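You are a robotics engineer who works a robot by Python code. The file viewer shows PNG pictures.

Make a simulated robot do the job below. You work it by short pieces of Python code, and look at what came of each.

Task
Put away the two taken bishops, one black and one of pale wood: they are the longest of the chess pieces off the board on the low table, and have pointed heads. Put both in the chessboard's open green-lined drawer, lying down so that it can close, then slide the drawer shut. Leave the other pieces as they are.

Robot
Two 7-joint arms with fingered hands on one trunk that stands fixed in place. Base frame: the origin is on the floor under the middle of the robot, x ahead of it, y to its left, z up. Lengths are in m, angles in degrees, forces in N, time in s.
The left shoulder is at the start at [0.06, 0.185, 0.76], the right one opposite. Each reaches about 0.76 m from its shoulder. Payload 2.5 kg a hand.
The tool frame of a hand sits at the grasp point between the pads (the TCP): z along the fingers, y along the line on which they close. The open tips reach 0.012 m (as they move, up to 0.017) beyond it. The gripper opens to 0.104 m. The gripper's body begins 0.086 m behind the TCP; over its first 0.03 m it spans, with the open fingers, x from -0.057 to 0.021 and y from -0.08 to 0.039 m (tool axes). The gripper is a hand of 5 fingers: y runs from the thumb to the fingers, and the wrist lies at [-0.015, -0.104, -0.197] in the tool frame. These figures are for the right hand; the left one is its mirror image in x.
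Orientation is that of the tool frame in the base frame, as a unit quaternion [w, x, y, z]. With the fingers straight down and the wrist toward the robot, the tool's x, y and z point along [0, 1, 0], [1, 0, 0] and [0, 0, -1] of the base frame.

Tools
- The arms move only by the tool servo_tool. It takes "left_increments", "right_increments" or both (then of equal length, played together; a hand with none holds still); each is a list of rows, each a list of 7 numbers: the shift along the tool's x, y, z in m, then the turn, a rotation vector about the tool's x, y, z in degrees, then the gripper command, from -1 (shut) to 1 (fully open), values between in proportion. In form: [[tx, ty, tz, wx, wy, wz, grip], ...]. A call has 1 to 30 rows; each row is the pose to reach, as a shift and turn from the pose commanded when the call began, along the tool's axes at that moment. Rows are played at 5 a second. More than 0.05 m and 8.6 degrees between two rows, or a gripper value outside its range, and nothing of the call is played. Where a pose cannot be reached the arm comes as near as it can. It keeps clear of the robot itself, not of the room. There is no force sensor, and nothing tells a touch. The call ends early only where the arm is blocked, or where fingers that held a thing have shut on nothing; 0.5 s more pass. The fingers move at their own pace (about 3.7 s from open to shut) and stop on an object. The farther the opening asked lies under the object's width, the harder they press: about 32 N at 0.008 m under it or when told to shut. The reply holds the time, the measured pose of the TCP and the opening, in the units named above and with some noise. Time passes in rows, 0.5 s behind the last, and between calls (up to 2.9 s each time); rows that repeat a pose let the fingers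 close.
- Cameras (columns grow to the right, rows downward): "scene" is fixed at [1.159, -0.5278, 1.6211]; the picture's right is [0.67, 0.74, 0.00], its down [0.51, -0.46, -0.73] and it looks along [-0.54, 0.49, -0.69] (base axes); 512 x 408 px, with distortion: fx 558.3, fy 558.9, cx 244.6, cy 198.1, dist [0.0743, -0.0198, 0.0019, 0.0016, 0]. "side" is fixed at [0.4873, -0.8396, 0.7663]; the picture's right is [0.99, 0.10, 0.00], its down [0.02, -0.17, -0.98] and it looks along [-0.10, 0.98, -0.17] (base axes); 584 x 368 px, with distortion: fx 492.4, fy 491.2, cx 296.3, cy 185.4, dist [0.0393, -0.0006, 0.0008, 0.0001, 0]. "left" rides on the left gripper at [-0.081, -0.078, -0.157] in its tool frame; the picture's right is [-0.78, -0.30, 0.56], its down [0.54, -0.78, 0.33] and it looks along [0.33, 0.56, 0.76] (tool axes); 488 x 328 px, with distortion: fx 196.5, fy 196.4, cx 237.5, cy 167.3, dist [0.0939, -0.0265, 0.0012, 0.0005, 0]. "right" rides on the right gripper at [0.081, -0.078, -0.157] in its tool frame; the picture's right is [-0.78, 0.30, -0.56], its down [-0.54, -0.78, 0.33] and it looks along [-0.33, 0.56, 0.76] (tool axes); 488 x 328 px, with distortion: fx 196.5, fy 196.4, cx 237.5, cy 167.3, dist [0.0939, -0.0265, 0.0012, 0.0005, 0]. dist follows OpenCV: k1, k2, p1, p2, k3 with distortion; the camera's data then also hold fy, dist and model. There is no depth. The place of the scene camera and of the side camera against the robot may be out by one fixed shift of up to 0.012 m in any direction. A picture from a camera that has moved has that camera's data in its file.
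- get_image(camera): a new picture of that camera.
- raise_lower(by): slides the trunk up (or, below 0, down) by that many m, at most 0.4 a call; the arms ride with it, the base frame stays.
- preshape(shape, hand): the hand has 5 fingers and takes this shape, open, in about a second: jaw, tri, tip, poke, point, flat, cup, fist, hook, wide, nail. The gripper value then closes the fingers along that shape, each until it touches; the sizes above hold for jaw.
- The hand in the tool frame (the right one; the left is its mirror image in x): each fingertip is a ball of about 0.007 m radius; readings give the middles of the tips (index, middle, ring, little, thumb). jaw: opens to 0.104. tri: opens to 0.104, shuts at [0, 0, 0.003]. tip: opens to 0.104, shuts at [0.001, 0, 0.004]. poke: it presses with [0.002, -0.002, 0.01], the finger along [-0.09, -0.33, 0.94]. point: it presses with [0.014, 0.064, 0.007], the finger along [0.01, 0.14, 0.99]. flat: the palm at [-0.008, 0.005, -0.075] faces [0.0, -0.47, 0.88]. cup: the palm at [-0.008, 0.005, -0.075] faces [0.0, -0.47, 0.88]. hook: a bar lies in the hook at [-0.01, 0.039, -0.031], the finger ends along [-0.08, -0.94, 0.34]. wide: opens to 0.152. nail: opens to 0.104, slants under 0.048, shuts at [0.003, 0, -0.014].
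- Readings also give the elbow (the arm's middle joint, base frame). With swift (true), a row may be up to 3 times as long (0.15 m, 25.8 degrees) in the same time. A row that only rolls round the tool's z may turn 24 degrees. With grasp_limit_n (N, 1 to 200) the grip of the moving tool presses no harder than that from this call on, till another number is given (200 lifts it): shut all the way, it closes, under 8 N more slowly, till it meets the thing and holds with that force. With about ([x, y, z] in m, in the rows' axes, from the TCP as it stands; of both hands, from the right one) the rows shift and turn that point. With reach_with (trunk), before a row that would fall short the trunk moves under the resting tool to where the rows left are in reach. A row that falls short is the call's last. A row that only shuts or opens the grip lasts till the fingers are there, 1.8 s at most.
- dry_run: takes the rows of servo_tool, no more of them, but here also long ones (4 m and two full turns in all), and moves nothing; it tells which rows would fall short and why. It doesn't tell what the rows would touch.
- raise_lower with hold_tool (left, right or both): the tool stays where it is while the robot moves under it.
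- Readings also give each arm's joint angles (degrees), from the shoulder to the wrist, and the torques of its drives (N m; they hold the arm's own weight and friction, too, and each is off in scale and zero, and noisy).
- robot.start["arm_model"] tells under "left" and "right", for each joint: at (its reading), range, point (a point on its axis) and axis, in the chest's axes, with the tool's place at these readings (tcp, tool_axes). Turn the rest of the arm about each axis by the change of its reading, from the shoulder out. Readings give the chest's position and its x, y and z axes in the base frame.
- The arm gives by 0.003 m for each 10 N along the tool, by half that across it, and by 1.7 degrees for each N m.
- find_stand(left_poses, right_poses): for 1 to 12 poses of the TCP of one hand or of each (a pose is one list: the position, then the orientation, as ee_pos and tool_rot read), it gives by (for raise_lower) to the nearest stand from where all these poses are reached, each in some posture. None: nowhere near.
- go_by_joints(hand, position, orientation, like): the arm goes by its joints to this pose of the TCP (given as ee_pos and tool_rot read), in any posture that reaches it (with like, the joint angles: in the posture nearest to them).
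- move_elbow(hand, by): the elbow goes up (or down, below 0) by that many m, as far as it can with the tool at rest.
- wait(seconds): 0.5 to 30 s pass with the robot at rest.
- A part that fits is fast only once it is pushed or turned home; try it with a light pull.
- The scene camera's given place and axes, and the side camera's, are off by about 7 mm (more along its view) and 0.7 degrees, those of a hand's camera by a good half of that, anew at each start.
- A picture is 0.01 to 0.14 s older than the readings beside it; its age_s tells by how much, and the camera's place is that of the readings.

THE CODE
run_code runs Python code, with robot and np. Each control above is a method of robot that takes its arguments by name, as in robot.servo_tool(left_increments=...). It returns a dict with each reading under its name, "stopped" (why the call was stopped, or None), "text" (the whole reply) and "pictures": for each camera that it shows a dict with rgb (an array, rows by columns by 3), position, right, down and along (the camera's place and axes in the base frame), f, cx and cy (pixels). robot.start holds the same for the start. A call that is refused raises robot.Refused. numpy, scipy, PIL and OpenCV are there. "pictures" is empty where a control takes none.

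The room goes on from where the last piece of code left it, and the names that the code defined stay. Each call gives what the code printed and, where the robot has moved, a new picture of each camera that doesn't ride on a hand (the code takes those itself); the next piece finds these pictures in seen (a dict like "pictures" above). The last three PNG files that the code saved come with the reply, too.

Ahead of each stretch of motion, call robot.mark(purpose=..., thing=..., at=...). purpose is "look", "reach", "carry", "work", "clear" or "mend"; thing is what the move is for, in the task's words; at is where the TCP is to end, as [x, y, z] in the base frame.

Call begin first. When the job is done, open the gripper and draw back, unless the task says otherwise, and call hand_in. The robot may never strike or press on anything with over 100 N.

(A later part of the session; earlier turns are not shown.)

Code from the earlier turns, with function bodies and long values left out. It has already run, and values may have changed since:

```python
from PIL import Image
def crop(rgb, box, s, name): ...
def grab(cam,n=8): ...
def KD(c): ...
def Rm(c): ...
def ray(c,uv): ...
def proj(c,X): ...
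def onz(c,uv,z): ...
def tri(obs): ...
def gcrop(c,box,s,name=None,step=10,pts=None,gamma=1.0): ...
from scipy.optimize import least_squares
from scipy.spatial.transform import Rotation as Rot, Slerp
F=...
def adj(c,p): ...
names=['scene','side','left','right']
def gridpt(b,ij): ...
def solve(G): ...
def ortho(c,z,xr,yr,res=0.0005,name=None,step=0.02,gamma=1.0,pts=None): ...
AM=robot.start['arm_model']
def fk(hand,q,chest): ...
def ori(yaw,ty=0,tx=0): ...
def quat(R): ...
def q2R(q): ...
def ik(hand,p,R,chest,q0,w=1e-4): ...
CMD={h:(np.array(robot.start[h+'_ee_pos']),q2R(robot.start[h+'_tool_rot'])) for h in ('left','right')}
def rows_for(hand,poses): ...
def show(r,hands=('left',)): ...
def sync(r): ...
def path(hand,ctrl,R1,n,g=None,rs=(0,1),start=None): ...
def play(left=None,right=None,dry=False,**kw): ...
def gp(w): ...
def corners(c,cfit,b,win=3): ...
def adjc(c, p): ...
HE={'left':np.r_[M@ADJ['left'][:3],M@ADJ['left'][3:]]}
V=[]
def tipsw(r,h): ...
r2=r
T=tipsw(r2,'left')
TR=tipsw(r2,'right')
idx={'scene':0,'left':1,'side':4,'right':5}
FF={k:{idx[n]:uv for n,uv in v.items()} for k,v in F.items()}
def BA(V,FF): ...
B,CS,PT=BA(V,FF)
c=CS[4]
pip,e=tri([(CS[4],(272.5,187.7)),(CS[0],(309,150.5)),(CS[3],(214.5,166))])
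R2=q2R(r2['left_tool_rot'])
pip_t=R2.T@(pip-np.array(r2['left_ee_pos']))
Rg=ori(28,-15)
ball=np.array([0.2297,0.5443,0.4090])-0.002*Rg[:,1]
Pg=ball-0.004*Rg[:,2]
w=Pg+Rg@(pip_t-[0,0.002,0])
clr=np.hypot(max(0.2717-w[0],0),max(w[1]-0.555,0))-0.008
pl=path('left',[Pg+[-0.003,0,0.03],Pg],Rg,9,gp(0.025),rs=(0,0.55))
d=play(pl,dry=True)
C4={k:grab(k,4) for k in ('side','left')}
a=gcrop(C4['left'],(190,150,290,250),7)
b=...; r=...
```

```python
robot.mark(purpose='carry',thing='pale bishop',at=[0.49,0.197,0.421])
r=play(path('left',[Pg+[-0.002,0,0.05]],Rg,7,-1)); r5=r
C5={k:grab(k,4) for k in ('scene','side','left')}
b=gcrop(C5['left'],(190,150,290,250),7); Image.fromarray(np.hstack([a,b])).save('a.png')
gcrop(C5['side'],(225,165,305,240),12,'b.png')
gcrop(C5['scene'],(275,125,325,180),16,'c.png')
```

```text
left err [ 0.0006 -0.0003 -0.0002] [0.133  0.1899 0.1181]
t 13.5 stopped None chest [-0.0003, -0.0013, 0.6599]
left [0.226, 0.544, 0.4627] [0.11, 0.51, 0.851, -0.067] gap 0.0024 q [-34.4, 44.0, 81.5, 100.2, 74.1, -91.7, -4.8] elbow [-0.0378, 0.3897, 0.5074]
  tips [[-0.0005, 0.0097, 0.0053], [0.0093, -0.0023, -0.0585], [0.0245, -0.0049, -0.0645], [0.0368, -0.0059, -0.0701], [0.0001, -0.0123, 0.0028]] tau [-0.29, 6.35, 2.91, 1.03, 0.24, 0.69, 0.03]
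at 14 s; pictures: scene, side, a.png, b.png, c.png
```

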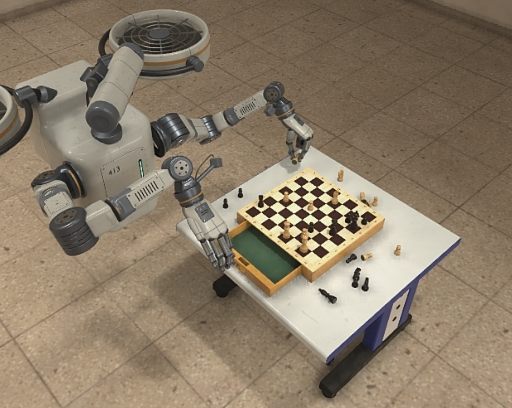

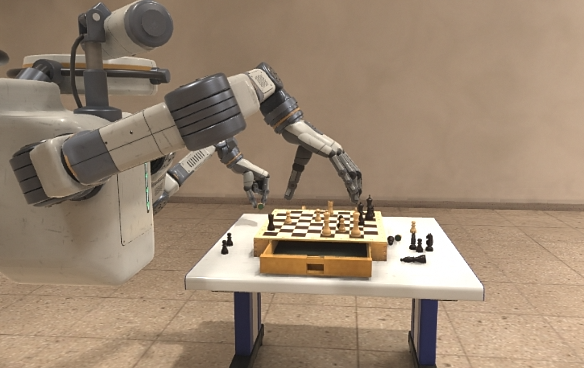

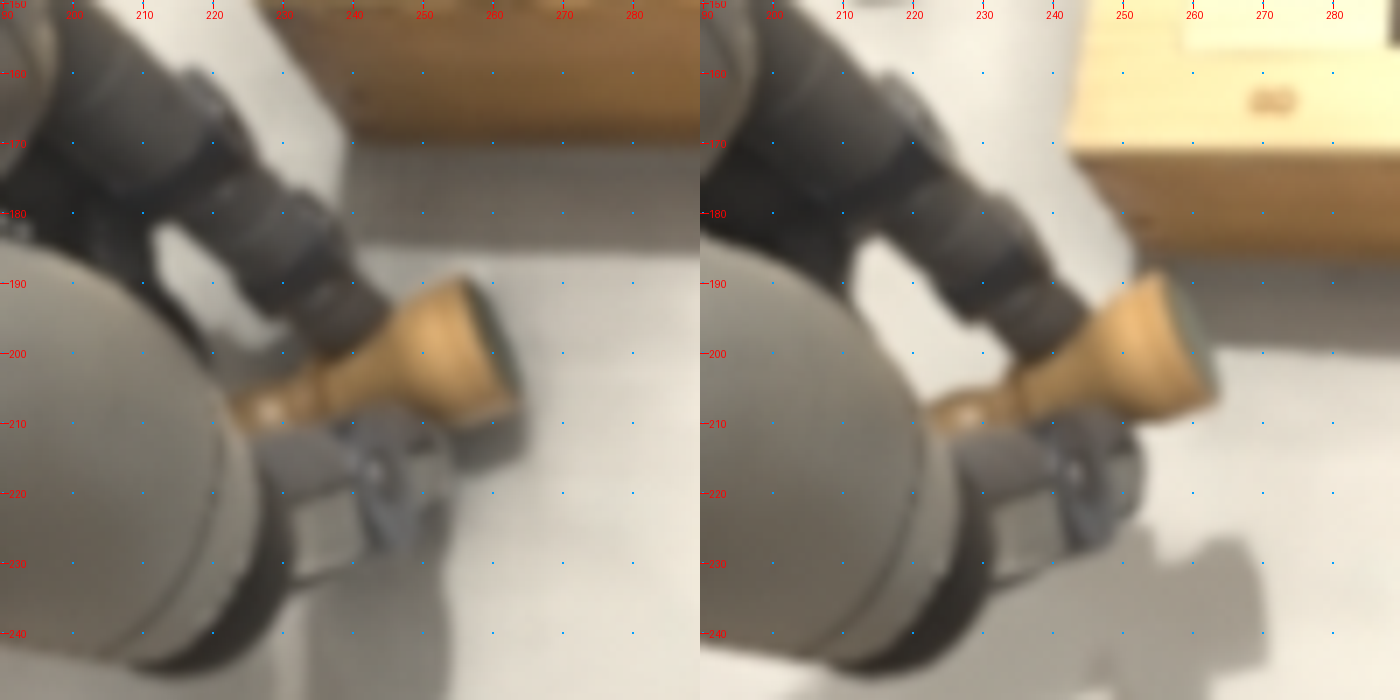

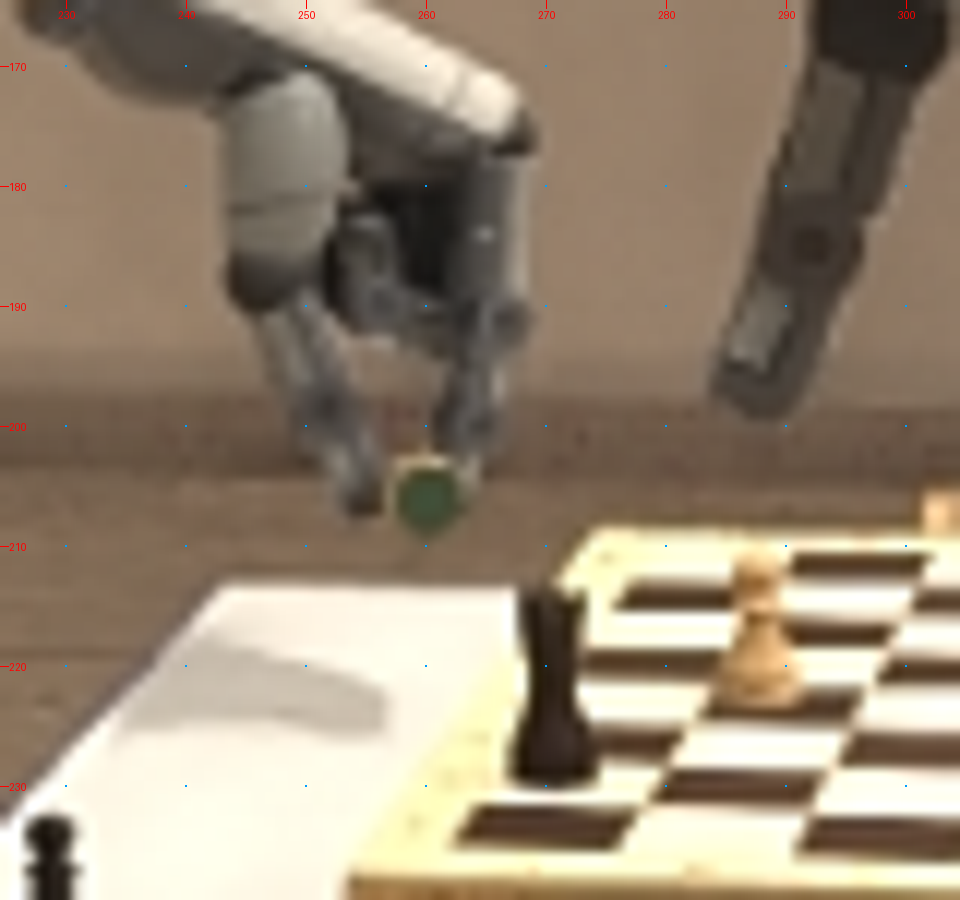

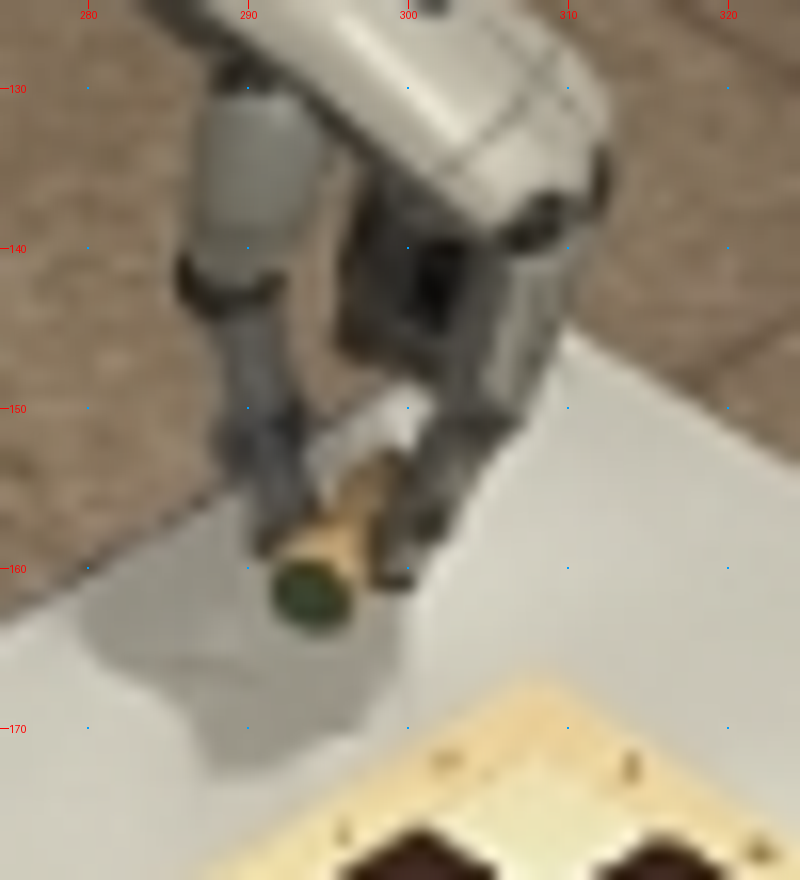

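```python
def onax(c,uv,ax,val):
    o,d=ray(c,uv); return o+d*(val-o[ax])/d[ax]
print('inner top corner',onz(CS[1],(345.8,104.5),.440),onz(CS[2],(338.5,72),.440),onz(CS[5],(128,156.5),.440))
ic=onz(CS[2],(338.5,72),.440)
for k,uv in ((1,(347,114)),(2,(341.5,86.5))): print(onax(CS[k],uv,0,ic[0]),onax(CS[k],uv,1,ic[1]))
print('left inner',onz(CS[1],(435,191.5),.44),onz(CS[2],(451.5,171),.44))
print(onax(CS[0],(228,241),0,0.3095),onax(CS[0],(250.5,225),0,0.310),onax(CS[4],(272.5,253),0,0.311))
gcrop(CS[2],(280,55,400,135),10,'a.png',gamma=.7)
Rd=ori(80,-15); Pd=np.array([0.487,0.197,0.47])
pl=path('left',[[0.235,0.53,0.57],[0.40,0.30,0.585],[0.487,0.197,0.56],Pd],Rd,20,-1,rs=(0.25,0.9))
RR=ori(25,30); print(RR)
PRw=np.array([0.40,0.0,0.47])
pr=path('right',[[0.41,-0.02,0.56],PRw],RR,12,1); pr+= [pr[-1]]*8
d=play(pl,pr,dry=True)
q=np.array(r5['left_joint angles']); qr=np.array(r5['right_joint angles']); ch=np.array(r5['chest position'])
for (p,R,g),(p2,R2_,g2) in zip(pl,pr):
    q,e=ik('left',p,R,ch,q,1e-2); J=fk('left',q,ch)[2]
    qr,e2=ik('right',p2,R2_,ch,qr,1e-2); J2=fk('right',qr,ch)[2]
    print(p.round(3),q.round(),'elb',J[3].round(2),'wr',J[5].round(2),'| R wr',J2[5].round(2),'cam',(p2+R2_@[.081,-.078,-.157]).round(2),qr.round())
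```

```text
inner top corner [0.5295 0.1491 0.44  ] [0.5284 0.1491 0.44  ] [0.5305 0.1498 0.44  ]
[0.5284 0.1517 0.4065] [0.5353 0.1491 0.3953]
[0.5284 0.1497 0.401 ] [0.53   0.1491 0.3989]
left inner [0.3098 0.1512 0.44  ] [0.3085 0.1514 0.44  ]
[0.3095 0.1789 0.3995] [0.31   0.2679 0.4049] [0.311  0.2636 0.4043]
[[-0.366   0.9063 -0.2113]
 [ 0.7849  0.4226  0.4532]
 [ 0.5     0.     -0.866 ]]
every row is in reach
left fingertips at the last pose, as now bent (base frame): [[0.491, 0.206, 0.464], [0.463, 0.2, 0.524], [0.446, 0.2, 0.525], [0.433, 0.201, 0.527], [0.486, 0.186, 0.466]]
right fingertips at the last pose, as now bent (base frame): [[0.451, 0.03, 0.469], [0.458, 0.018, 0.459], [0.465, 0.002, 0.454], [0.472, -0.019, 0.463], [0.347, -0.025, 0.467]]
[0.226 0.544 0.467] [-34.  44.  82. 100.  74. -92.  -5.] elb [-0.04  0.39  0.51] wr [0.1  0.55 0.65] | R wr [0.33 0.01 0.79] cam [0.36 0.1  0.75] [ 109.   18.  -83.  104. -106.   95.  -95.]
[0.227 0.542 0.478] [-35.  46.  83. 101.  75. -94.  -3.] elb [-0.04  0.39  0.51] wr [0.1  0.55 0.66] | R wr [ 0.33 -0.01  0.78] cam [0.35 0.09 0.75] [ 108.   21.  -82.  107. -106.   93.  -96.]
[0.231 0.537 0.496] [-35.  48.  84. 102.  76. -96.  -0.] elb [-0.03  0.4   0.52] wr [0.11 0.55 0.68] | R wr [ 0.33 -0.03  0.78] cam [0.35 0.07 0.74] [ 106.   25.  -81.  111. -107.   90.  -96.]
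[0.237 0.527 0.517] [-35.  50.  86. 104.  77. -98.   4.] elb [-0.03  0.4   0.53] wr [0.11 0.54 0.7 ] | R wr [ 0.33 -0.05  0.76] cam [0.34 0.06 0.74] [ 103.   30.  -81.  115. -107.   86.  -98.]
[0.248 0.512 0.538] [ -34.   53.   86.  106.   78. -100.    9.] elb [-0.02  0.41  0.54] wr [0.13 0.52 0.73] | R wr [ 0.33 -0.07  0.75] cam [0.34 0.04 0.73] [  99.   35.  -80.  119. -108.   81. -100.]
[0.265 0.489 0.557] [ -34.   56.   85.  111.   78. -101.   17.] elb [-0.01  0.42  0.55] wr [0.14 0.5  0.74] | R wr [ 0.33 -0.09  0.73] cam [0.33 0.02 0.71] [  95.   39.  -80.  121. -109.   75. -102.]
[0.285 0.461 0.569] [ -34.   59.   83.  117.   78. -101.   28.] elb [-0.01  0.43  0.56] wr [0.16 0.46 0.76] | R wr [ 0.33 -0.11  0.71] cam [ 0.33 -0.    0.7 ] [  91.   43.  -80.  123. -110.   69. -106.]
[0.307 0.429 0.576] [ -34.   64.   80.  123.   76. -100.   42.] elb [0.01 0.43 0.57] wr [0.18 0.42 0.76] | R wr [ 0.34 -0.12  0.68] cam [ 0.33 -0.01  0.68] [  87.   46.  -81.  123. -111.   62. -109.]
[0.331 0.396 0.579] [-35.  70.  75. 128.  74. -99.  57.] elb [0.02 0.44 0.6 ] wr [0.21 0.38 0.77] | R wr [ 0.34 -0.13  0.66] cam [ 0.33 -0.03  0.67] [  83.   48.  -81.  123. -110.   56. -113.]
[0.356 0.362 0.58 ] [-37.  79.  71. 131.  72. -98.  75.] elb [0.05 0.45 0.63] wr [0.24 0.34 0.77] | R wr [ 0.35 -0.14  0.65] cam [ 0.33 -0.03  0.66] [  81.   50.  -82.  122. -109.   51. -117.]
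[0.38  0.329 0.58 ] [-41.  92.  68. 132.  71. -98.  93.] elb [0.08 0.45 0.68] wr [0.26 0.29 0.77] | R wr [ 0.35 -0.14  0.64] cam [ 0.33 -0.04  0.65] [  79.   50.  -82.  121. -109.   48. -120.]
[0.405 0.296 0.579] [-45. 105.  67. 129.  72. -98. 109.] elb [0.13 0.44 0.72] wr [0.29 0.24 0.77] | R wr [ 0.35 -0.15  0.63] cam [ 0.33 -0.04  0.65] [  78.   50.  -82.  121. -108.   47. -121.]
[0.429 0.266 0.576] [-49. 118.  67. 124.  74. -99. 122.] elb [0.17 0.41 0.75] wr [0.32 0.2  0.76] | R wr [ 0.35 -0.15  0.63] cam [ 0.33 -0.04  0.65] [  78.   50.  -82.  121. -108.   47. -121.]
[0.452 0.238 0.569] [ -53.  128.   68.  118.   76. -100.  132.] elb [0.21 0.38 0.76] wr [0.35 0.17 0.76] | R wr [ 0.35 -0.15  0.63] cam [ 0.33 -0.04  0.65] [  78.   50.  -82.  121. -108.   47. -121.]
[0.471 0.216 0.551] [ -58.  137.   67.  112.   76. -100.  139.] elb [0.24 0.36 0.77] wr [0.38 0.14 0.74] | R wr [ 0.35 -0.15  0.63] cam [ 0.33 -0.04  0.65] [  78.   50.  -82.  121. -108.   47. -121.]
[0.481 0.204 0.527] [ -62.  141.   66.  108.   76. -100.  145.] elb [0.26 0.34 0.76] wr [0.39 0.12 0.71] | R wr [ 0.35 -0.15  0.63] cam [ 0.33 -0.04  0.65] [  78.   50.  -82.  121. -108.   47. -121.]
[0.485 0.199 0.504] [-65. 144.  65. 106.  75. -99. 149.] elb [0.27 0.33 0.75] wr [0.4  0.11 0.69] | R wr [ 0.35 -0.15  0.63] cam [ 0.33 -0.04  0.65] [  78.   50.  -82.  121. -108.   47. -121.]
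[0.487 0.197 0.486] [-66. 146.  62. 105.  74. -96. 152.] elb [0.28 0.32 0.75] wr [0.4  0.11 0.67] | R wr [ 0.35 -0.15  0.63] cam [ 0.33 -0.04  0.65] [  78.   50.  -82.  121. -108.   47. -121.]
[0.487 0.197 0.474] [-66. 147.  60. 105.  74. -94. 154.] elb [0.28 0.32 0.75] wr [0.4  0.11 0.66] | R wr [ 0.35 -0.15  0.63] cam [ 0.33 -0.04  0.65] [  78.   50.  -82.  121. -108.   47. -121.]
[0.487 0.197 0.47 ] [-66. 147.  59. 105.  74. -93. 154.] elb [0.28 0.32 0.75] wr [0.4  0.11 0.66] | R wr [ 0.35 -0.15  0.63] cam [ 0.33 -0.04  0.65] [  78.   50.  -82.  121. -108.   47. -121.]
at 14 s; pictures: scene, side, a.png
```

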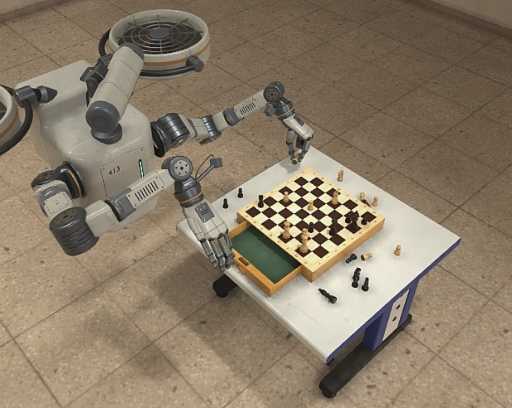

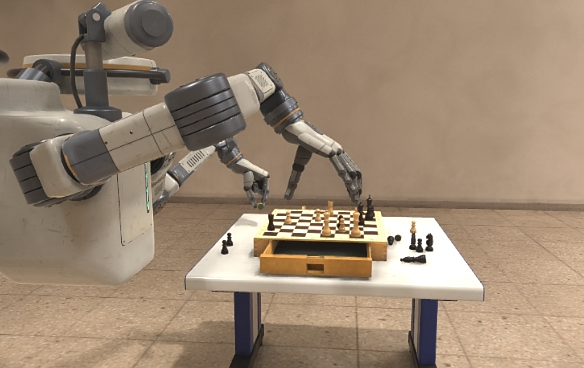

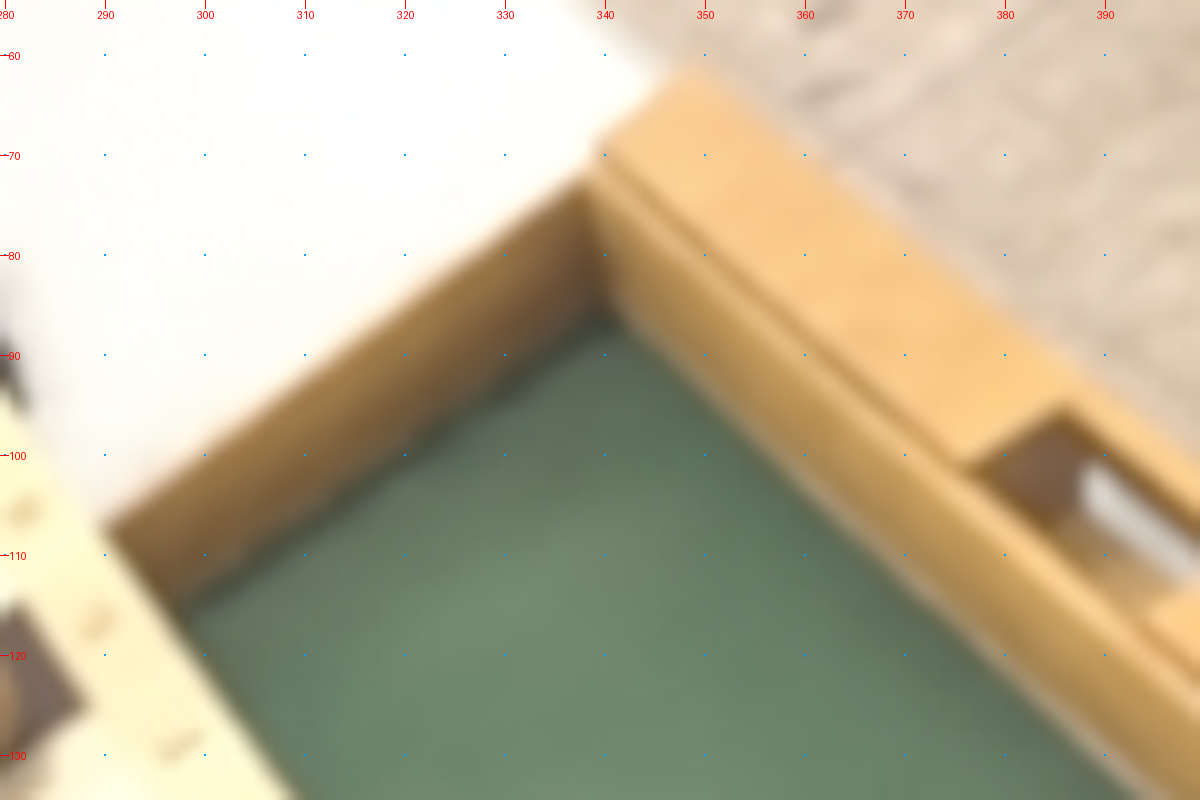

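```python
def sim(hand,q,poses,ch,pr=False):
    for p,R,g in poses:
        q,e=ik(hand,p,R,ch,q,1e-2)
        if pr: print(p.round(3),q.round(),round(e,4),'elb',fk(hand,q,ch)[2][3].round(3))
    return q
print(sim('left',np.array([-22.2,78.6,64.9,127.2,88.6,-97.7,27.0]),path('left',[[0.25,0.50,0.58],[0.228,0.545,0.475]],ori(25),26,start=(np.array([0.3285,0.3382,0.5993]),ori(0))),ch),r2['left_joint angles'])
def manifold(hand,p,R,ch):
    lo,hi=np.array(AM[hand]['range']).T; out=[]
    for q2 in range(0,150,10):
        best=None
        for q1,q3 in ((40,-30),(80,-80),(-40,70),(0,20)):
            def f(v):
                q=np.r_[v[0],q2,v[1:]]; pp,RR,_=fk(hand,q,ch); return np.r_[pp-p,0.2*Rot.from_matrix(RR@R.T).as_rotvec()]
            s=least_squares(f,[q1,q3,100,40,-90,100])
            if s.cost<1e-8:
                q=np.r_[s.x[0],q2,s.x[1:]]; q=(q+180)%360-180
                if q[3]>0 and q[5]<0 and not any(np.allclose(q,o,atol=1) for o in out): out.append(q)
    for q in sorted(out,key=lambda q:fk(hand,q,ch)[2][3][2]): print(q.round(),'OK' if np.all((q>lo)&(q<hi)) else '--',fk(hand,q,ch)[2][3].round(3))
manifold('left',np.array([0.487,0.197,0.418]),Rd,ch)
print(); manifold('left',np.array([0.487,0.197,0.418]),ori(50,-15),ch)
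ext=[(np.array([0.487,0.197,0.418]),Rd,-1),(np.array([0.487,0.197,0.48]),Rd,-1),(np.array([0.64,0.23,0.48]),Rd,-1),(np.array([0.64,0.242,0.413]),ori(85,-15),-1),(np.array([0.64,0.23,0.48]),Rd,-1),(np.array([0.42,0.197,0.48]),Rd,-1),(np.array([0.42,0.197,0.418]),Rd,-1)]
d=play(pl+ext,pr+[pr[-1]]*len(ext),dry=True)
```

```text
[-28.0547  44.3741  78.6168 109.7518  60.8774 -97.5119  -8.0001] [-37.5, 46.0, 80.2, 109.6, 66.0, -91.6, -4.9]
[  31.    0.  -16.  104.  -34. -119.   79.] -- [0.216 0.178 0.439]
[  35.   10.  -26.  104.  -20. -124.   90.] -- [0.228 0.222 0.452]
[  41.   20.  -37.  104.   -3. -126.  105.] -- [0.242 0.265 0.477]
[  52.   30.  -53.  104.   18. -124.  122.] -- [0.258 0.305 0.521]

[  24.    0.   -5.  116.  -21. -105.   49.] OK [0.186 0.182 0.421]
[  25.   10.  -12.  116.  -12. -108.   59.] OK [0.191 0.226 0.427]
[  28.   20.  -20.  116.   -2. -109.   71.] OK [0.197 0.27  0.443]
[  33.   30.  -29.  116.    9. -109.   83.] OK [0.205 0.31  0.47 ]
[  42.   40.  -43.  116.   20. -105.   96.] OK [0.215 0.347 0.51 ]
[-138.  140.  137.  116.   20. -105.   96.] -- [0.215 0.347 0.51 ]
[ 63.  50. -70. 116.  35. -97. 112.] OK [0.231 0.378 0.581]
[-117.  130.  110.  116.   35.  -97.  112.] -- [0.231 0.378 0.581]
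[-83. 130.  70. 116.  48. -82. 129.] -- [0.247 0.378 0.674]
[-62. 140.  43. 116.  55. -68. 141.] OK [0.258 0.347 0.747]
left hand would fall short: row 21, 22, 23, 24, 25, 26 (row 21: joint 1, 2 at its end (1 is at the shoulder); short by 0.052 m and 0.0 degrees; another posture of the arm reaches the last pose; with reach_with the robot looks for a place from which the rows are in reach)
left fingertips at the last pose, as now bent (base frame): [[0.424, 0.206, 0.412], [0.396, 0.2, 0.472], [0.379, 0.2, 0.473], [0.366, 0.201, 0.475], [0.418, 0.186, 0.414]]
right fingertips at the last pose, as now bent (base frame): [[0.451, 0.03, 0.469], [0.458, 0.018, 0.459], [0.465, 0.002, 0.454], [0.472, -0.019, 0.463], [0.347, -0.025, 0.467]]
at 14 s; pictures: scene, side
```

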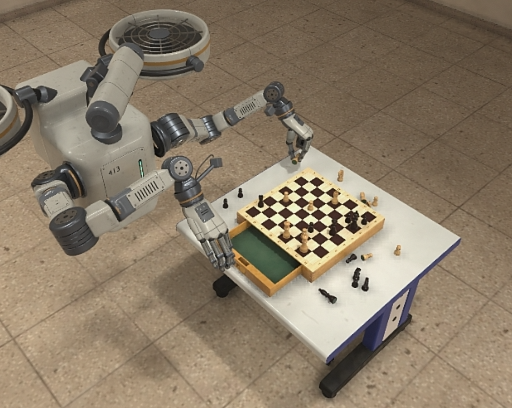

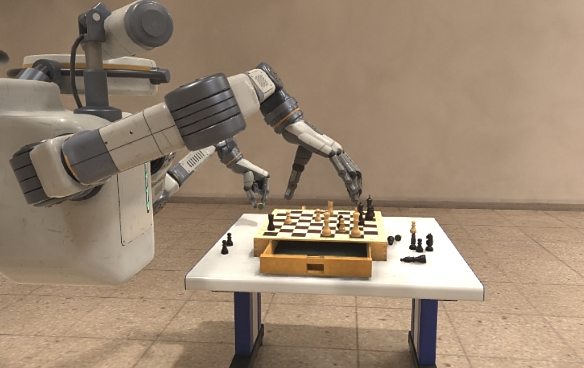

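```python
q5=np.array(r5['left_joint angles'])
for yaw in (30,50):
  Rd=ori(yaw,-15)
  for nm,ctrl in (('fwd',[[0.24,0.545,0.56],[0.50,0.50,0.57],[0.53,0.25,0.57],[0.487,0.197,0.56],[0.487,0.197,0.47]]),('mid',[[0.24,0.545,0.55],[0.44,0.46,0.56],[0.487,0.197,0.57],[0.487,0.197,0.47]])):
    pl=path('left',ctrl,Rd,20,-1,rs=(0.4,0.9)); print(yaw,nm)
    ext=[(np.array([0.487,0.197,0.418]),Rd,-1),(np.array([0.487,0.197,0.48]),Rd,-1),(np.array([0.56,0.197,0.48]),ori(60,-15),-1),(np.array([0.64,0.23,0.48]),ori(85,-15),-1),(np.array([0.64,0.242,0.413]),ori(85,-15),-1),(np.array([0.64,0.23,0.48]),ori(85,-15),-1),(np.array([0.53,0.197,0.48]),ori(65,-15),-1),(np.array([0.42,0.197,0.48]),Rd,-1),(np.array([0.42,0.197,0.418]),Rd,-1)]
    sim('left',q5,pl[1::2]+ext,ch,True)
    print(robot.dry_run(left_increments=rows_for('left',pl+ext),right_increments=rows_for('right',pr+[pr[-1]]*len(ext)))['text'].split('\n')[0])
qa=sim('left',q5,path('left',[[0.26,0.52,0.58]],Rg,8),ch)
qb,e=ik('left',np.array([0.487,0.197,0.57]),ori(50,-15),ch,np.array([85,50,-70,116,35,-97,112.]),1e-3); print(qa,qb,e)
for t in np.linspace(0,1,11):
    p,R,J=fk('left',qa+(qb-qa)*t,ch); print(p.round(3),R[:,2].round(2),J[3].round(3))
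```

```text
79.] 0.0005 elb [0.18  0.412 0.743]
[0.493 0.204 0.54 ] [-54. 123.  61. 115.  71. -69.  96.] 0.0005 elb [0.195 0.402 0.747]
[0.487 0.197 0.489] [-60. 123.  58. 118.  61. -65. 104.] 0.0003 elb [0.205 0.401 0.731]
[0.487 0.197 0.47 ] [-63. 123.  57. 119.  57. -64. 107.] 0.0001 elb [0.209 0.4   0.724]
[0.487 0.197 0.418] [-66. 127.  48. 117.  48. -57. 116.] 0.0004 elb [0.224 0.39  0.719]
[0.487 0.197 0.48 ] [-57. 125.  51. 119.  60. -62. 108.] 0.0003 elb [0.207 0.396 0.741]
[0.56  0.197 0.48 ] [-65. 147.  56.  93.  70. -75. 128.] 0.0006 elb [0.278 0.317 0.749]
[0.64 0.23 0.48] [-66. 147.  53.  79.  75. -71. 135.] 0.0617 elb [0.279 0.317 0.745]
[0.64  0.242 0.413] [-66. 147.  42.  82.  75. -60. 141.] 0.0754 elb [0.279 0.32  0.741]
[0.64 0.23 0.48] [-66. 147.  53.  79.  75. -71. 135.] 0.0617 elb [0.279 0.317 0.745]
[0.53  0.197 0.48 ] [-62. 147.  53. 100.  72. -79. 137.] 0.0003 elb [0.272 0.317 0.761]
[0.42  0.197 0.48 ] [-50. 117.  47. 135.  57. -69. 113.] 0.001 elb [0.172 0.418 0.735]
[0.42  0.197 0.418] [-62. 119.  44. 134.  41. -65. 122.] 0.0005 elb [0.191 0.414 0.713]
left hand would fall short: row 24, 25, 26, 27 (row 24: joint 1, 2 at its end (1 is at the shoulder); short by 0.085 m and 25.0 degrees; another posture of the arm reaches the last pose; with reach_with the robot looks for a place from which the rows are in reach)
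30 mid
[0.229 0.544 0.479] [-34.  46.  83. 100.  75. -93.  -3.] 0.0 elb [-0.036  0.392  0.516]
[0.249 0.539 0.517] [-34.  53.  84. 100.  76. -96.   3.] 0.0001 elb [-0.021  0.411  0.537]
[0.301 0.519 0.549] [-33.  62.  78. 100.  77. -94.  13.] 0.0002 elb [0.004 0.432 0.566]
[0.372 0.486 0.557] [-34.  73.  67. 100.  78. -83.  26.] 0.0002 elb [0.032 0.447 0.606]
[0.43  0.424 0.561] [-39.  86.  60. 103.  79. -74.  42.] 0.0003 elb [0.065 0.454 0.651]
[0.46  0.344 0.564] [-43.  98.  59. 110.  77. -71.  62.] 0.0004 elb [0.103 0.449 0.691]
[0.475 0.267 0.56 ] [-47. 110.  59. 115.  74. -70.  81.] 0.0004 elb [0.146 0.432 0.726]
[0.484 0.213 0.527] [-54. 120.  59. 118.  68. -68.  96.] 0.0004 elb [0.186 0.41  0.739]
[0.487 0.198 0.486] [-60. 123.  57. 119.  61. -65. 105.] 0.0003 elb [0.205 0.401 0.731]
[0.487 0.197 0.47 ] [-62. 123.  56. 119.  57. -64. 107.] 0.0001 elb [0.209 0.4   0.725]
[0.487 0.197 0.418] [-66. 127.  48. 117.  48. -57. 116.] 0.0004 elb [0.224 0.39  0.719]
[0.487 0.197 0.48 ] [-57. 125.  51. 119.  60. -62. 108.] 0.0003 elb [0.207 0.396 0.741]
[0.56  0.197 0.48 ] [-65. 147.  56.  93.  70. -75. 128.] 0.0006 elb [0.278 0.317 0.749]
[0.64 0.23 0.48] [-66. 147.  53.  79.  75. -71. 135.] 0.0617 elb [0.279 0.317 0.745]
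[0.64  0.242 0.413] [-66. 147.  42.  82.  75. -60. 141.] 0.0754 elb [0.279 0.32  0.741]
[0.64 0.23 0.48] [-66. 147.  53.  79.  75. -71. 135.] 0.0617 elb [0.279 0.317 0.745]
[0.53  0.197 0.48 ] [-62. 147.  53. 100.  72. -79. 137.] 0.0003 elb [0.272 0.317 0.761]
[0.42  0.197 0.48 ] [-50. 117.  47. 135.  57. -69. 113.] 0.001 elb [0.172 0.418 0.735]
[0.42  0.197 0.418] [-62. 119.  44. 134.  41. -65. 122.] 0.0005 elb [0.191 0.414 0.713]
left hand would fall short: row 24, 25, 26, 27 (row 24: joint 1, 2 at its end (1 is at the shoulder); short by 0.085 m and 25.0 degrees; another posture of the arm reaches the last pose; with reach_with the robot looks for a place from which the rows are in reach)
50 fwd
[0.23  0.544 0.482] [-34.  47.  83. 100.  75. -94.  -3.] 0.0 elb [-0.035  0.394  0.518]
[0.256 0.541 0.526] [-34.  55.  84.  98.  76. -96.   4.] 0.0001 elb [-0.015  0.416  0.544]
[0.322 0.531 0.559] [-33.  68.  76.  94.  78. -91.  13.] 0.0002 elb [0.018 0.441 0.586]
[0.413 0.511 0.567] [-39.  84.  65.  85.  84. -75.  22.] 0.0004 elb [0.06  0.454 0.647]
[0.491 0.45  0.569] [-48. 100.  61.  84.  86. -65.  39.] 0.0003 elb [0.114 0.447 0.695]
[0.517 0.353 0.57 ] [-50. 110.  60.  96.  77. -67.  68.] 0.0007 elb [0.151 0.431 0.722]
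[0.52  0.261 0.568] [-52. 123.  61. 104.  73. -74.  95.] 0.0005 elb [0.194 0.4   0.752]
[0.493 0.204 0.54 ] [-54. 130.  61. 114.  70. -80. 117.] 0.0005 elb [0.219 0.378 0.762]
[0.487 0.197 0.489] [-61. 132.  58. 117.  63. -79. 127.] 0.0003 elb [0.235 0.371 0.746]
[0.487 0.197 0.47 ] [-63. 133.  57. 117.  60. -78. 129.] 0.0001 elb [0.24  0.37  0.738]
[0.487 0.197 0.418] [-66. 137.  48. 116.  54. -71. 138.] 0.0003 elb [0.256 0.356 0.732]
[0.487 0.197 0.48 ] [-57. 135.  52. 117.  64. -75. 130.] 0.0002 elb [0.236 0.363 0.759]
[0.56  0.197 0.48 ] [-65. 147.  55.  93.  70. -75. 128.] 0.0006 elb [0.278 0.317 0.749]
[0.64 0.23 0.48] [-66. 147.  53.  79.  75. -71. 135.] 0.0617 elb [0.279 0.317 0.745]
[0.64  0.242 0.413] [-66. 147.  42.  82.  75. -60. 141.] 0.0754 elb [0.279 0.32  0.741]
[0.64 0.23 0.48] [-66. 147.  53.  79.  75. -71. 135.] 0.0617 elb [0.279 0.317 0.745]
[0.53  0.197 0.48 ] [-62. 147.  53. 100.  72. -79. 137.] 0.0003 elb [0.272 0.317 0.761]
[0.42  0.197 0.48 ] [-52. 129.  49. 134.  62. -81. 138.] 0.0006 elb [0.212 0.383 0.762]
[0.42  0.197 0.418] [-63. 132.  45. 132.  49. -78. 147.] 0.0003 elb [0.236 0.376 0.733]
left hand would fall short: row 24, 25, 26, 27 (row 24: joint 1, 2 at its end (1 is at the shoulder); short by 0.085 m and 25.0 degrees; another posture of the arm reaches the last pose; with reach_with the robot looks for a place from which the rows are in reach)
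50 mid
[0.229 0.544 0.479] [-34.  46.  83. 100.  75. -93.  -3.] 0.0 elb [-0.036  0.392  0.516]
[0.249 0.539 0.517] [-34.  53.  84. 100.  76. -96.   3.] 0.0001 elb [-0.021  0.411  0.537]
[0.301 0.519 0.549] [-33.  62.  78. 100.  77. -94.  13.] 0.0002 elb [0.004 0.432 0.566]
[0.372 0.486 0.557] [-34.  73.  67. 100.  78. -83.  26.] 0.0002 elb [0.032 0.447 0.606]
[0.43  0.424 0.561] [-39.  86.  60. 104.  77. -75.  45.] 0.0004 elb [0.066 0.454 0.651]
[0.46  0.344 0.564] [-43.  99.  59. 112.  73. -74.  72.] 0.0005 elb [0.108 0.448 0.696]
[0.475 0.267 0.56 ] [-48. 115.  60. 117.  71. -78.  98.] 0.0005 elb [0.162 0.422 0.738]
[0.484 0.213 0.527] [-55. 128.  60. 117.  68. -80. 118.] 0.0004 elb [0.212 0.387 0.753]
[0.487 0.198 0.486] [-61. 132.  58. 117.  63. -79. 127.] 0.0002 elb [0.235 0.372 0.744]
[0.487 0.197 0.47 ] [-64. 133.  57. 117.  60. -78. 129.] 0.0001 elb [0.24  0.37  0.737]
[0.487 0.197 0.418] [-66. 137.  48. 116.  54. -71. 138.] 0.0003 elb [0.256 0.356 0.732]
[0.487 0.197 0.48 ] [-57. 135.  52. 117.  64. -75. 130.] 0.0002 elb [0.236 0.363 0.759]
[0.56  0.197 0.48 ] [-65. 147.  55.  93.  70. -75. 128.] 0.0006 elb [0.278 0.317 0.749]
[0.64 0.23 0.48] [-66. 147.  53.  79.  75. -71. 135.] 0.0617 elb [0.279 0.317 0.745]
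[0.64  0.242 0.413] [-66. 147.  42.  82.  75. -60. 141.] 0.0754 elb [0.279 0.32  0.741]
[0.64 0.23 0.48] [-66. 147.  53.  79.  75. -71. 135.] 0.0617 elb [0.279 0.317 0.745]
[0.53  0.197 0.48 ] [-62. 147.  53. 100.  72. -79. 137.] 0.0003 elb [0.272 0.317 0.761]
[0.42  0.197 0.48 ] [-52. 129.  49. 134.  62. -81. 138.] 0.0006 elb [0.212 0.383 0.762]
[0.42  0.197 0.418] [-63. 132.  45. 132.  49. -78. 147.] 0.0003 elb [0.236 0.376 0.733]
left hand would fall short: row 24, 25, 26, 27 (row 24: joint 1, 2 at its end (1 is at the shoulder); short by 0.085 m and 25.0 degrees; another posture of the arm reaches the last pose; with reach_with the robot looks for a place from which the rows are in reach)
[ -33.7454   61.7741   88.9747  100.5942   78.9152 -103.3862   11.3191] [  88.1872   48.1428  -66.4977  113.1093   55.5656 -110.3947  105.6912] 2.9218897952464077e-06
[0.26 0.52 0.58] [ 0.12 -0.23 -0.97] [-0.001  0.431  0.568]
[0.293 0.49  0.55 ] [ 0.1  -0.36 -0.93] [0.022 0.428 0.549]
[0.328 0.453 0.529] [ 0.07 -0.46 -0.88] [0.05  0.424 0.536]
[0.363 0.41  0.518] [ 0.03 -0.53 -0.85] [0.081 0.419 0.528]
[0.395 0.364 0.515] [-0.   -0.56 -0.83] [0.114 0.413 0.527]
[0.422 0.319 0.519] [-0.03 -0.57 -0.82] [0.147 0.407 0.534]
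[0.443 0.277 0.527] [-0.04 -0.54 -0.84] [0.178 0.4   0.548]
[0.458 0.241 0.536] [-0.02 -0.48 -0.88] [0.205 0.393 0.569]
[0.47  0.215 0.546] [ 0.02 -0.4  -0.92] [0.228 0.386 0.595]
[0.479 0.199 0.557] [ 0.1  -0.29 -0.95] [0.244 0.379 0.627]
[0.487 0.197 0.57 ] [ 0.2  -0.17 -0.97] [0.254 0.372 0.662]
at 14 s; pictures: scene, side
```

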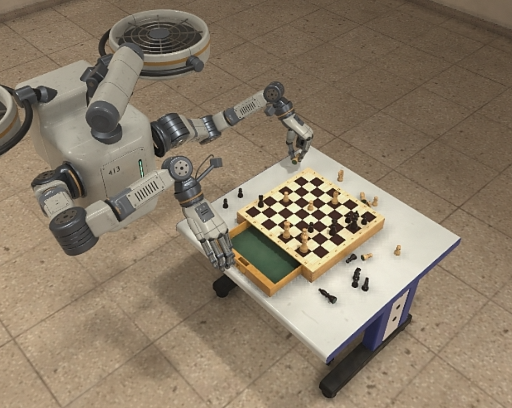

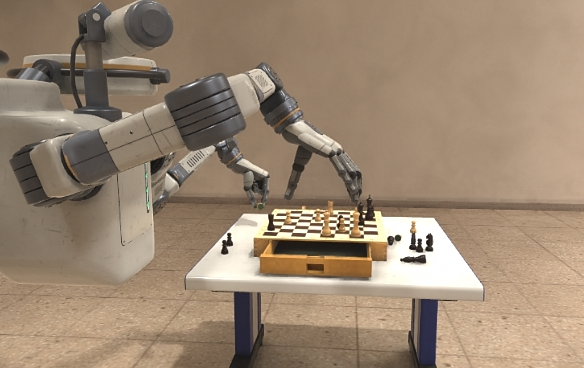

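```python
def shift(ps,dz): return [(np.array(p)+[0,0,dz],R,g) for p,R,g in ps]
for up in (0.10,0.14):
  for yaw in (45,):
    Rd=ori(yaw,-15); chu=ch+[0,0,up]; st=(CMD['left'][0]+[0,0,up],Rg)
    for nm,ctrl in (('mid',[[0.42,0.42,0.56],[0.487,0.197,0.56],[0.487,0.197,0.50]]),):
        pl=path('left',ctrl,Rd,16,-1,rs=(0.3,0.9),start=st); print(up,yaw,nm)
        ext=[(np.array([0.487,0.197,0.418]),Rd,-1),(np.array([0.487,0.197,0.48]),Rd,-1),(np.array([0.56,0.197,0.48]),ori(60,-15),-1),(np.array([0.64,0.23,0.48]),ori(85,-15),-1),(np.array([0.64,0.242,0.413]),ori(85,-15),-1),(np.array([0.64,0.23,0.48]),ori(85,-15),-1),(np.array([0.53,0.197,0.48]),ori(65,-15),-1),(np.array([0.42,0.197,0.48]),Rd,-1),(np.array([0.42,0.197,0.418]),Rd,-1)]
        sim('left',q5,pl[1::2]+ext,chu,True)
        print(robot.dry_run(left_increments=rows_for('left',shift(pl+ext,-up)),right_increments=rows_for('right',pr[:16]+[pr[-1]]*len(ext)))['text'].split('\n')[0])
```

```text
0.1 45 mid
[0.243 0.533 0.563] [-33.  44.  78. 102.  73. -90.  -1.] 0.0001 elb [-0.035  0.387  0.608]
[0.287 0.502 0.562] [-31.  47.  70. 108.  70. -87.   9.] 0.0002 elb [-0.022  0.393  0.609]
[0.347 0.454 0.561] [-26.  53.  55. 114.  64. -82.  25.] 0.0004 elb [0.003 0.408 0.619]
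[0.408 0.39  0.56 ] [-15.  63.  31. 118.  55. -79.  49.] 0.0009 elb [0.048 0.428 0.644]
[0.452 0.314 0.56 ] [ 17.  53.  -0. 121.  37. -94.  63.] 0.0013 elb [0.127 0.398 0.609]
[0.474 0.241 0.552] [  31.   39.  -18.  121.   22. -106.   72.] 0.0006 elb [0.185 0.349 0.586]
[0.486 0.201 0.52 ] [  32.   32.  -27.  117.   12. -105.   78.] 0.0002 elb [0.198 0.319 0.57 ]
[0.487 0.197 0.5  ] [  29.   32.  -28.  116.   10. -102.   79.] 0.0001 elb [0.19  0.317 0.564]
[0.487 0.197 0.418] [ 21.  31. -32. 108.   4. -87.  83.] 0.0003 elb [0.159 0.315 0.545]
[0.487 0.197 0.48 ] [ 27.  32. -29. 114.   9. -98.  80.] 0.0002 elb [0.181 0.318 0.559]
[0.56  0.197 0.48 ] [ 41.  20. -33.  90.   0. -99.  87.] 0.0005 elb [0.241 0.265 0.576]
[0.64 0.23 0.48] [ 64.   5. -34.  38.  -7. -89. 104.] 0.0025 elb [0.309 0.196 0.656]
[0.64  0.242 0.413] [ 64.   1. -35.  20.  -8. -74. 109.] 0.0025 elb [0.31  0.179 0.658]
[0.64 0.23 0.48] [ 66.   4. -34.  34.  -7. -88. 104.] 0.0008 elb [0.313 0.19  0.664]
[0.53  0.197 0.48 ] [  39.   22.  -36.   96.    1. -106.   95.] 0.001 elb [0.233 0.276 0.574]
[0.42  0.197 0.48 ] [  20.   41.  -32.  130.   11. -103.   90.] 0.0007 elb [0.146 0.354 0.568]
[0.42  0.197 0.418] [ 13.  42. -36. 123.   4. -91.  94.] 0.0003 elb [0.122 0.354 0.559]
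every row is in reach
0.14 45 mid
[0.243 0.533 0.599] [-33.  44.  78. 102.  73. -90.  -2.] 0.0001 elb [-0.036  0.385  0.647]
[0.287 0.502 0.59 ] [-30.  45.  68. 108.  69. -85.   7.] 0.0002 elb [-0.024  0.388  0.643]
[0.347 0.455 0.577] [-25.  49.  52. 113.  61. -80.  22.] 0.0004 elb [0.001 0.397 0.644]
[0.408 0.392 0.566] [-10.  52.  28. 117.  47. -80.  42.] 0.0008 elb [0.049 0.401 0.639]
[0.451 0.315 0.56 ] [ 10.  43.   4. 120.  29. -91.  56.] 0.0009 elb [0.115 0.37  0.612]
[0.474 0.242 0.552] [  21.   32.  -13.  120.   13. -100.   66.] 0.0006 elb [0.162 0.323 0.592]
[0.486 0.201 0.52 ] [ 23.  25. -21. 115.   3. -99.  72.] 0.0002 elb [0.172 0.292 0.579]
[0.487 0.197 0.5  ] [ 21.  25. -22. 113.   1. -95.  73.] 0.0001 elb [0.165 0.289 0.574]
[0.487 0.197 0.418] [ 14.  24. -25. 102.  -4. -80.  78.] 0.0003 elb [0.137 0.285 0.561]
[0.487 0.197 0.48 ] [ 19.  25. -23. 110.   0. -92.  74.] 0.0002 elb [0.156 0.29  0.57 ]
[0.56  0.197 0.48 ] [ 34.  14. -26.  86.  -9. -92.  83.] 0.0005 elb [0.222 0.24  0.591]
[0.64 0.23 0.48] [ 61.   1. -27.  32. -15. -82. 105.] 0.0035 elb [0.305 0.181 0.686]
[0.64  0.242 0.413] [ 63.  -1. -28.  12. -17. -64. 112.] 0.0107 elb [0.308 0.168 0.693]
[0.64 0.23 0.48] [ 65.  -1. -27.  23. -15. -79. 106.] 0.0013 elb [0.312 0.171 0.704]
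[0.53  0.197 0.48 ] [  32.   18.  -31.   93.   -7. -100.   92.] 0.0012 elb [0.213 0.255 0.589]
[0.42  0.197 0.48 ] [ 10.  36. -28. 126.   3. -96.  86.] 0.0007 elb [0.117 0.334 0.582]
[0.42  0.197 0.418] [  5.  35. -31. 117.  -3. -84.  90.] 0.0002 elb [0.097 0.33  0.576]
left hand would fall short: row 21, 22 (row 21: the arm is stretched; short by 0.041 m and 0.0 degrees; another posture of the arm reaches the last pose; with reach_with the robot looks for a place from which the rows are in reach)
at 14 s; pictures: scene, side
```

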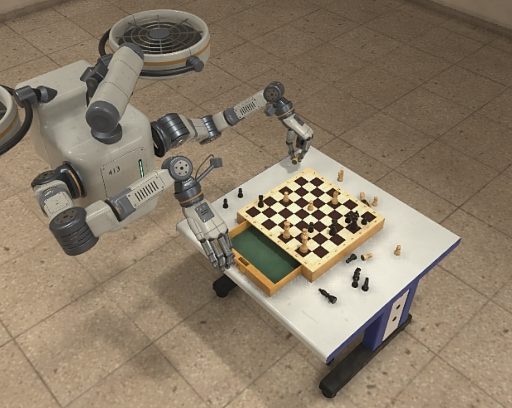

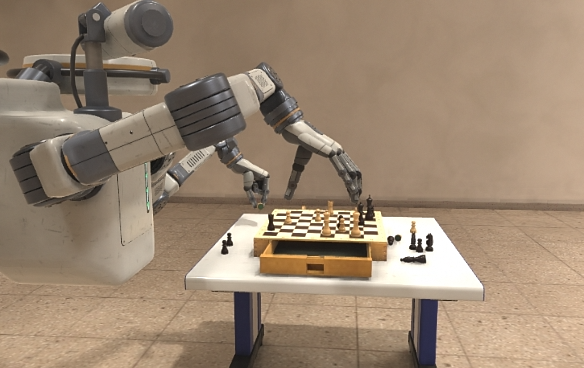

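```python
def handsph(h):  # h: half distance between tip centres
    d=h-0.024
    S=[((0,-h,0.003),.007),((0,-0.031+.72*d,-0.02),.009),((0,-0.039+.35*d,-0.052),.012),((0,-0.03,-0.085),.018),
       ((0,h,0.004),.007),((-.002,0.033+.85*d,-0.01),.008),((-.005,0.039+.55*d,-0.033),.009),((-.012,0.028,-0.078),.012),
       ((.01,.03,-.076),.012),((.01,.034,-.033),.009),((.01,.008,-.03),.008),((.03,.026,-.078),.012),((.028,.029,-.036),.009),((.026,.004,-.036),.008),
       ((.047,.018,-.083),.012),((.044,.022,-.045),.009),((.04,.002,-.045),.008)]
    return np.array([s[0] for s in S]),np.array([s[1] for s in S])
def dbox(P,lo,hi): return np.linalg.norm(np.maximum(0,np.maximum(np.array(lo)-P,P-np.array(hi))),axis=1)
OB={'board':([.269,.247,.4],[.576,.555,.446]),'front':([.305,.128,.4],[.536,.150,.44]),'rwall':([.529,.128,.4],[.536,.25,.44]),'lwall':([.305,.128,.4],[.31,.25,.44]),
    'queen':([.428,.27,.4],[.452,.295,.512]),'king':([.494,.268,.4],[.52,.295,.522]),'pawns':([.625,.305,.4],[.69,.35,.445])}
def clear(p,R,h):
    c,rad=handsph(h); W=np.array(p)+c@R.T
    return {k:round(float(np.min(dbox(W,*v)-rad)),4) for k,v in OB.items()}
for yaw in (45,55,65,75):
    for y in (0.185,0.19,0.195): print(yaw,y,clear([0.487,y,0.417],ori(yaw,-15),0.017))
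print(clear([0.639,0.242,0.413],ori(85,-15),0.021),clear([0.639,0.242,0.413],ori(85,-20),0.021))
up=0.1;chu=ch+[0,0,up]; st=(CMD['left'][0]+[0,0,up],Rg)
Rd=ori(62,-15)
pl=path('left',[[0.42,0.42,0.55],[0.487,0.19,0.56],[0.49,0.19,0.47]],Rd,18,-1,rs=(0.4,1),start=st)
sim('left',q5,pl+[(np.array([0.49,0.19,0.417]),Rd,-1)],chu,True)
```

```text
45 0.185 {'board': -0.0003, 'front': 0.0042, 'rwall': 0.0132, 'lwall': 0.1288, 'queen': 0.013, 'king': 0.0259, 'pawns': 0.1393}
45 0.19 {'board': -0.0046, 'front': 0.0092, 'rwall': 0.0132, 'lwall': 0.1288, 'queen': 0.008, 'king': 0.0221, 'pawns': 0.1362}
45 0.195 {'board': -0.0059, 'front': 0.0142, 'rwall': 0.0132, 'lwall': 0.1288, 'queen': 0.003, 'king': 0.0187, 'pawns': 0.1333}
55 0.185 {'board': 0.0043, 'front': -0.0006, 'rwall': 0.0179, 'lwall': 0.128, 'queen': 0.0199, 'king': 0.0318, 'pawns': 0.1412}
55 0.19 {'board': -0.0005, 'front': 0.0044, 'rwall': 0.0179, 'lwall': 0.128, 'queen': 0.0149, 'king': 0.0271, 'pawns': 0.1383}
55 0.195 {'board': -0.0048, 'front': 0.0094, 'rwall': 0.0179, 'lwall': 0.128, 'queen': 0.0099, 'king': 0.0225, 'pawns': 0.1355}
65 0.185 {'board': 0.0104, 'front': -0.0045, 'rwall': 0.0232, 'lwall': 0.1199, 'queen': 0.0284, 'king': 0.0362, 'pawns': 0.1444}
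65 0.19 {'board': 0.0055, 'front': 0.0005, 'rwall': 0.0232, 'lwall': 0.1199, 'queen': 0.0234, 'king': 0.0315, 'pawns': 0.1416}
65 0.195 {'board': 0.0007, 'front': 0.0055, 'rwall': 0.0232, 'lwall': 0.1199, 'queen': 0.0184, 'king': 0.0267, 'pawns': 0.139}
75 0.185 {'board': 0.0154, 'front': -0.0075, 'rwall': 0.0276, 'lwall': 0.1134, 'queen': 0.0352, 'king': 0.0391, 'pawns': 0.1485}
75 0.19 {'board': 0.0105, 'front': -0.0025, 'rwall': 0.0276, 'lwall': 0.1134, 'queen': 0.0302, 'king': 0.0341, 'pawns': 0.1459}
75 0.195 {'board': 0.0055, 'front': 0.0025, 'rwall': 0.0276, 'lwall': 0.1134, 'queen': 0.0252, 'king': 0.0291, 'pawns': 0.1434}
{'board': 0.002, 'front': 0.0919, 'rwall': 0.0454, 'lwall': 0.2556, 'queen': 0.11, 'king': 0.042, 'pawns': 0.0165} {'board': -0.0006, 'front': 0.0882, 'rwall': 0.0383, 'lwall': 0.2491, 'queen': 0.1044, 'king': 0.0363, 'pawns': 0.0162}
[0.229 0.542 0.563] [-34.  44.  81. 100.  74. -91.  -4.] 0.0 elb [-0.039  0.386  0.609]
[0.24  0.535 0.562] [-34.  44.  79. 102.  73. -90.  -2.] 0.0001 elb [-0.036  0.386  0.608]
[0.257 0.524 0.561] [-33.  45.  76. 104.  72. -89.   2.] 0.0001 elb [-0.032  0.388  0.607]
[0.278 0.509 0.56 ] [-31.  46.  71. 107.  71. -87.   6.] 0.0001 elb [-0.025  0.391  0.607]
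[0.304 0.49  0.558] [-30.  48.  65. 110.  68. -85.  12.] 0.0001 elb [-0.017  0.395  0.609]
[0.332 0.467 0.557] [-28.  50.  59. 112.  66. -83.  19.] 0.0002 elb [-0.005  0.402  0.613]
[0.361 0.441 0.555] [-25.  54.  50. 114.  63. -80.  27.] 0.0002 elb [0.01  0.41  0.621]
[0.389 0.412 0.554] [-20.  58.  40. 116.  59. -78.  37.] 0.0003 elb [0.029 0.42  0.632]
[0.416 0.379 0.554] [-13.  64.  27. 118.  55. -77.  50.] 0.0005 elb [0.053 0.43  0.647]
[0.438 0.344 0.554] [  4.  63.   9. 120.  47. -82.  60.] 0.0008 elb [0.087 0.426 0.642]
[0.453 0.306 0.555] [ 19.  56.  -5. 122.  38. -92.  68.] 0.0007 elb [0.127 0.406 0.621]
[0.464 0.268 0.554] [  28.   48.  -16.  122.   29. -101.   74.] 0.0005 elb [0.163 0.38  0.605]
[0.474 0.235 0.545] [  33.   40.  -24.  121.   20. -107.   80.] 0.0003 elb [0.191 0.351 0.592]
[0.482 0.21  0.529] [  35.   34.  -30.  117.   13. -110.   85.] 0.0002 elb [0.206 0.326 0.582]
[0.487 0.196 0.507] [  35.   30.  -34.  114.    8. -110.   90.] 0.0001 elb [0.209 0.309 0.573]
[0.489 0.191 0.487] [  34.   28.  -36.  111.    4. -109.   94.] 0.0001 elb [0.208 0.3   0.566]
[0.49  0.19  0.475] [  33.   27.  -37.  109.    2. -109.   96.] 0.0 elb [0.206 0.295 0.561]
[0.49 0.19 0.47] [  32.   26.  -37.  108.    1. -109.   97.] 0.0 elb [0.206 0.293 0.56 ]
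[0.49  0.19  0.417] [  28.   26.  -40.  102.   -2. -100.  101.] 0.0001 elb [0.188 0.292 0.548]
at 14 s; pictures: none, as the robot has not moved
```

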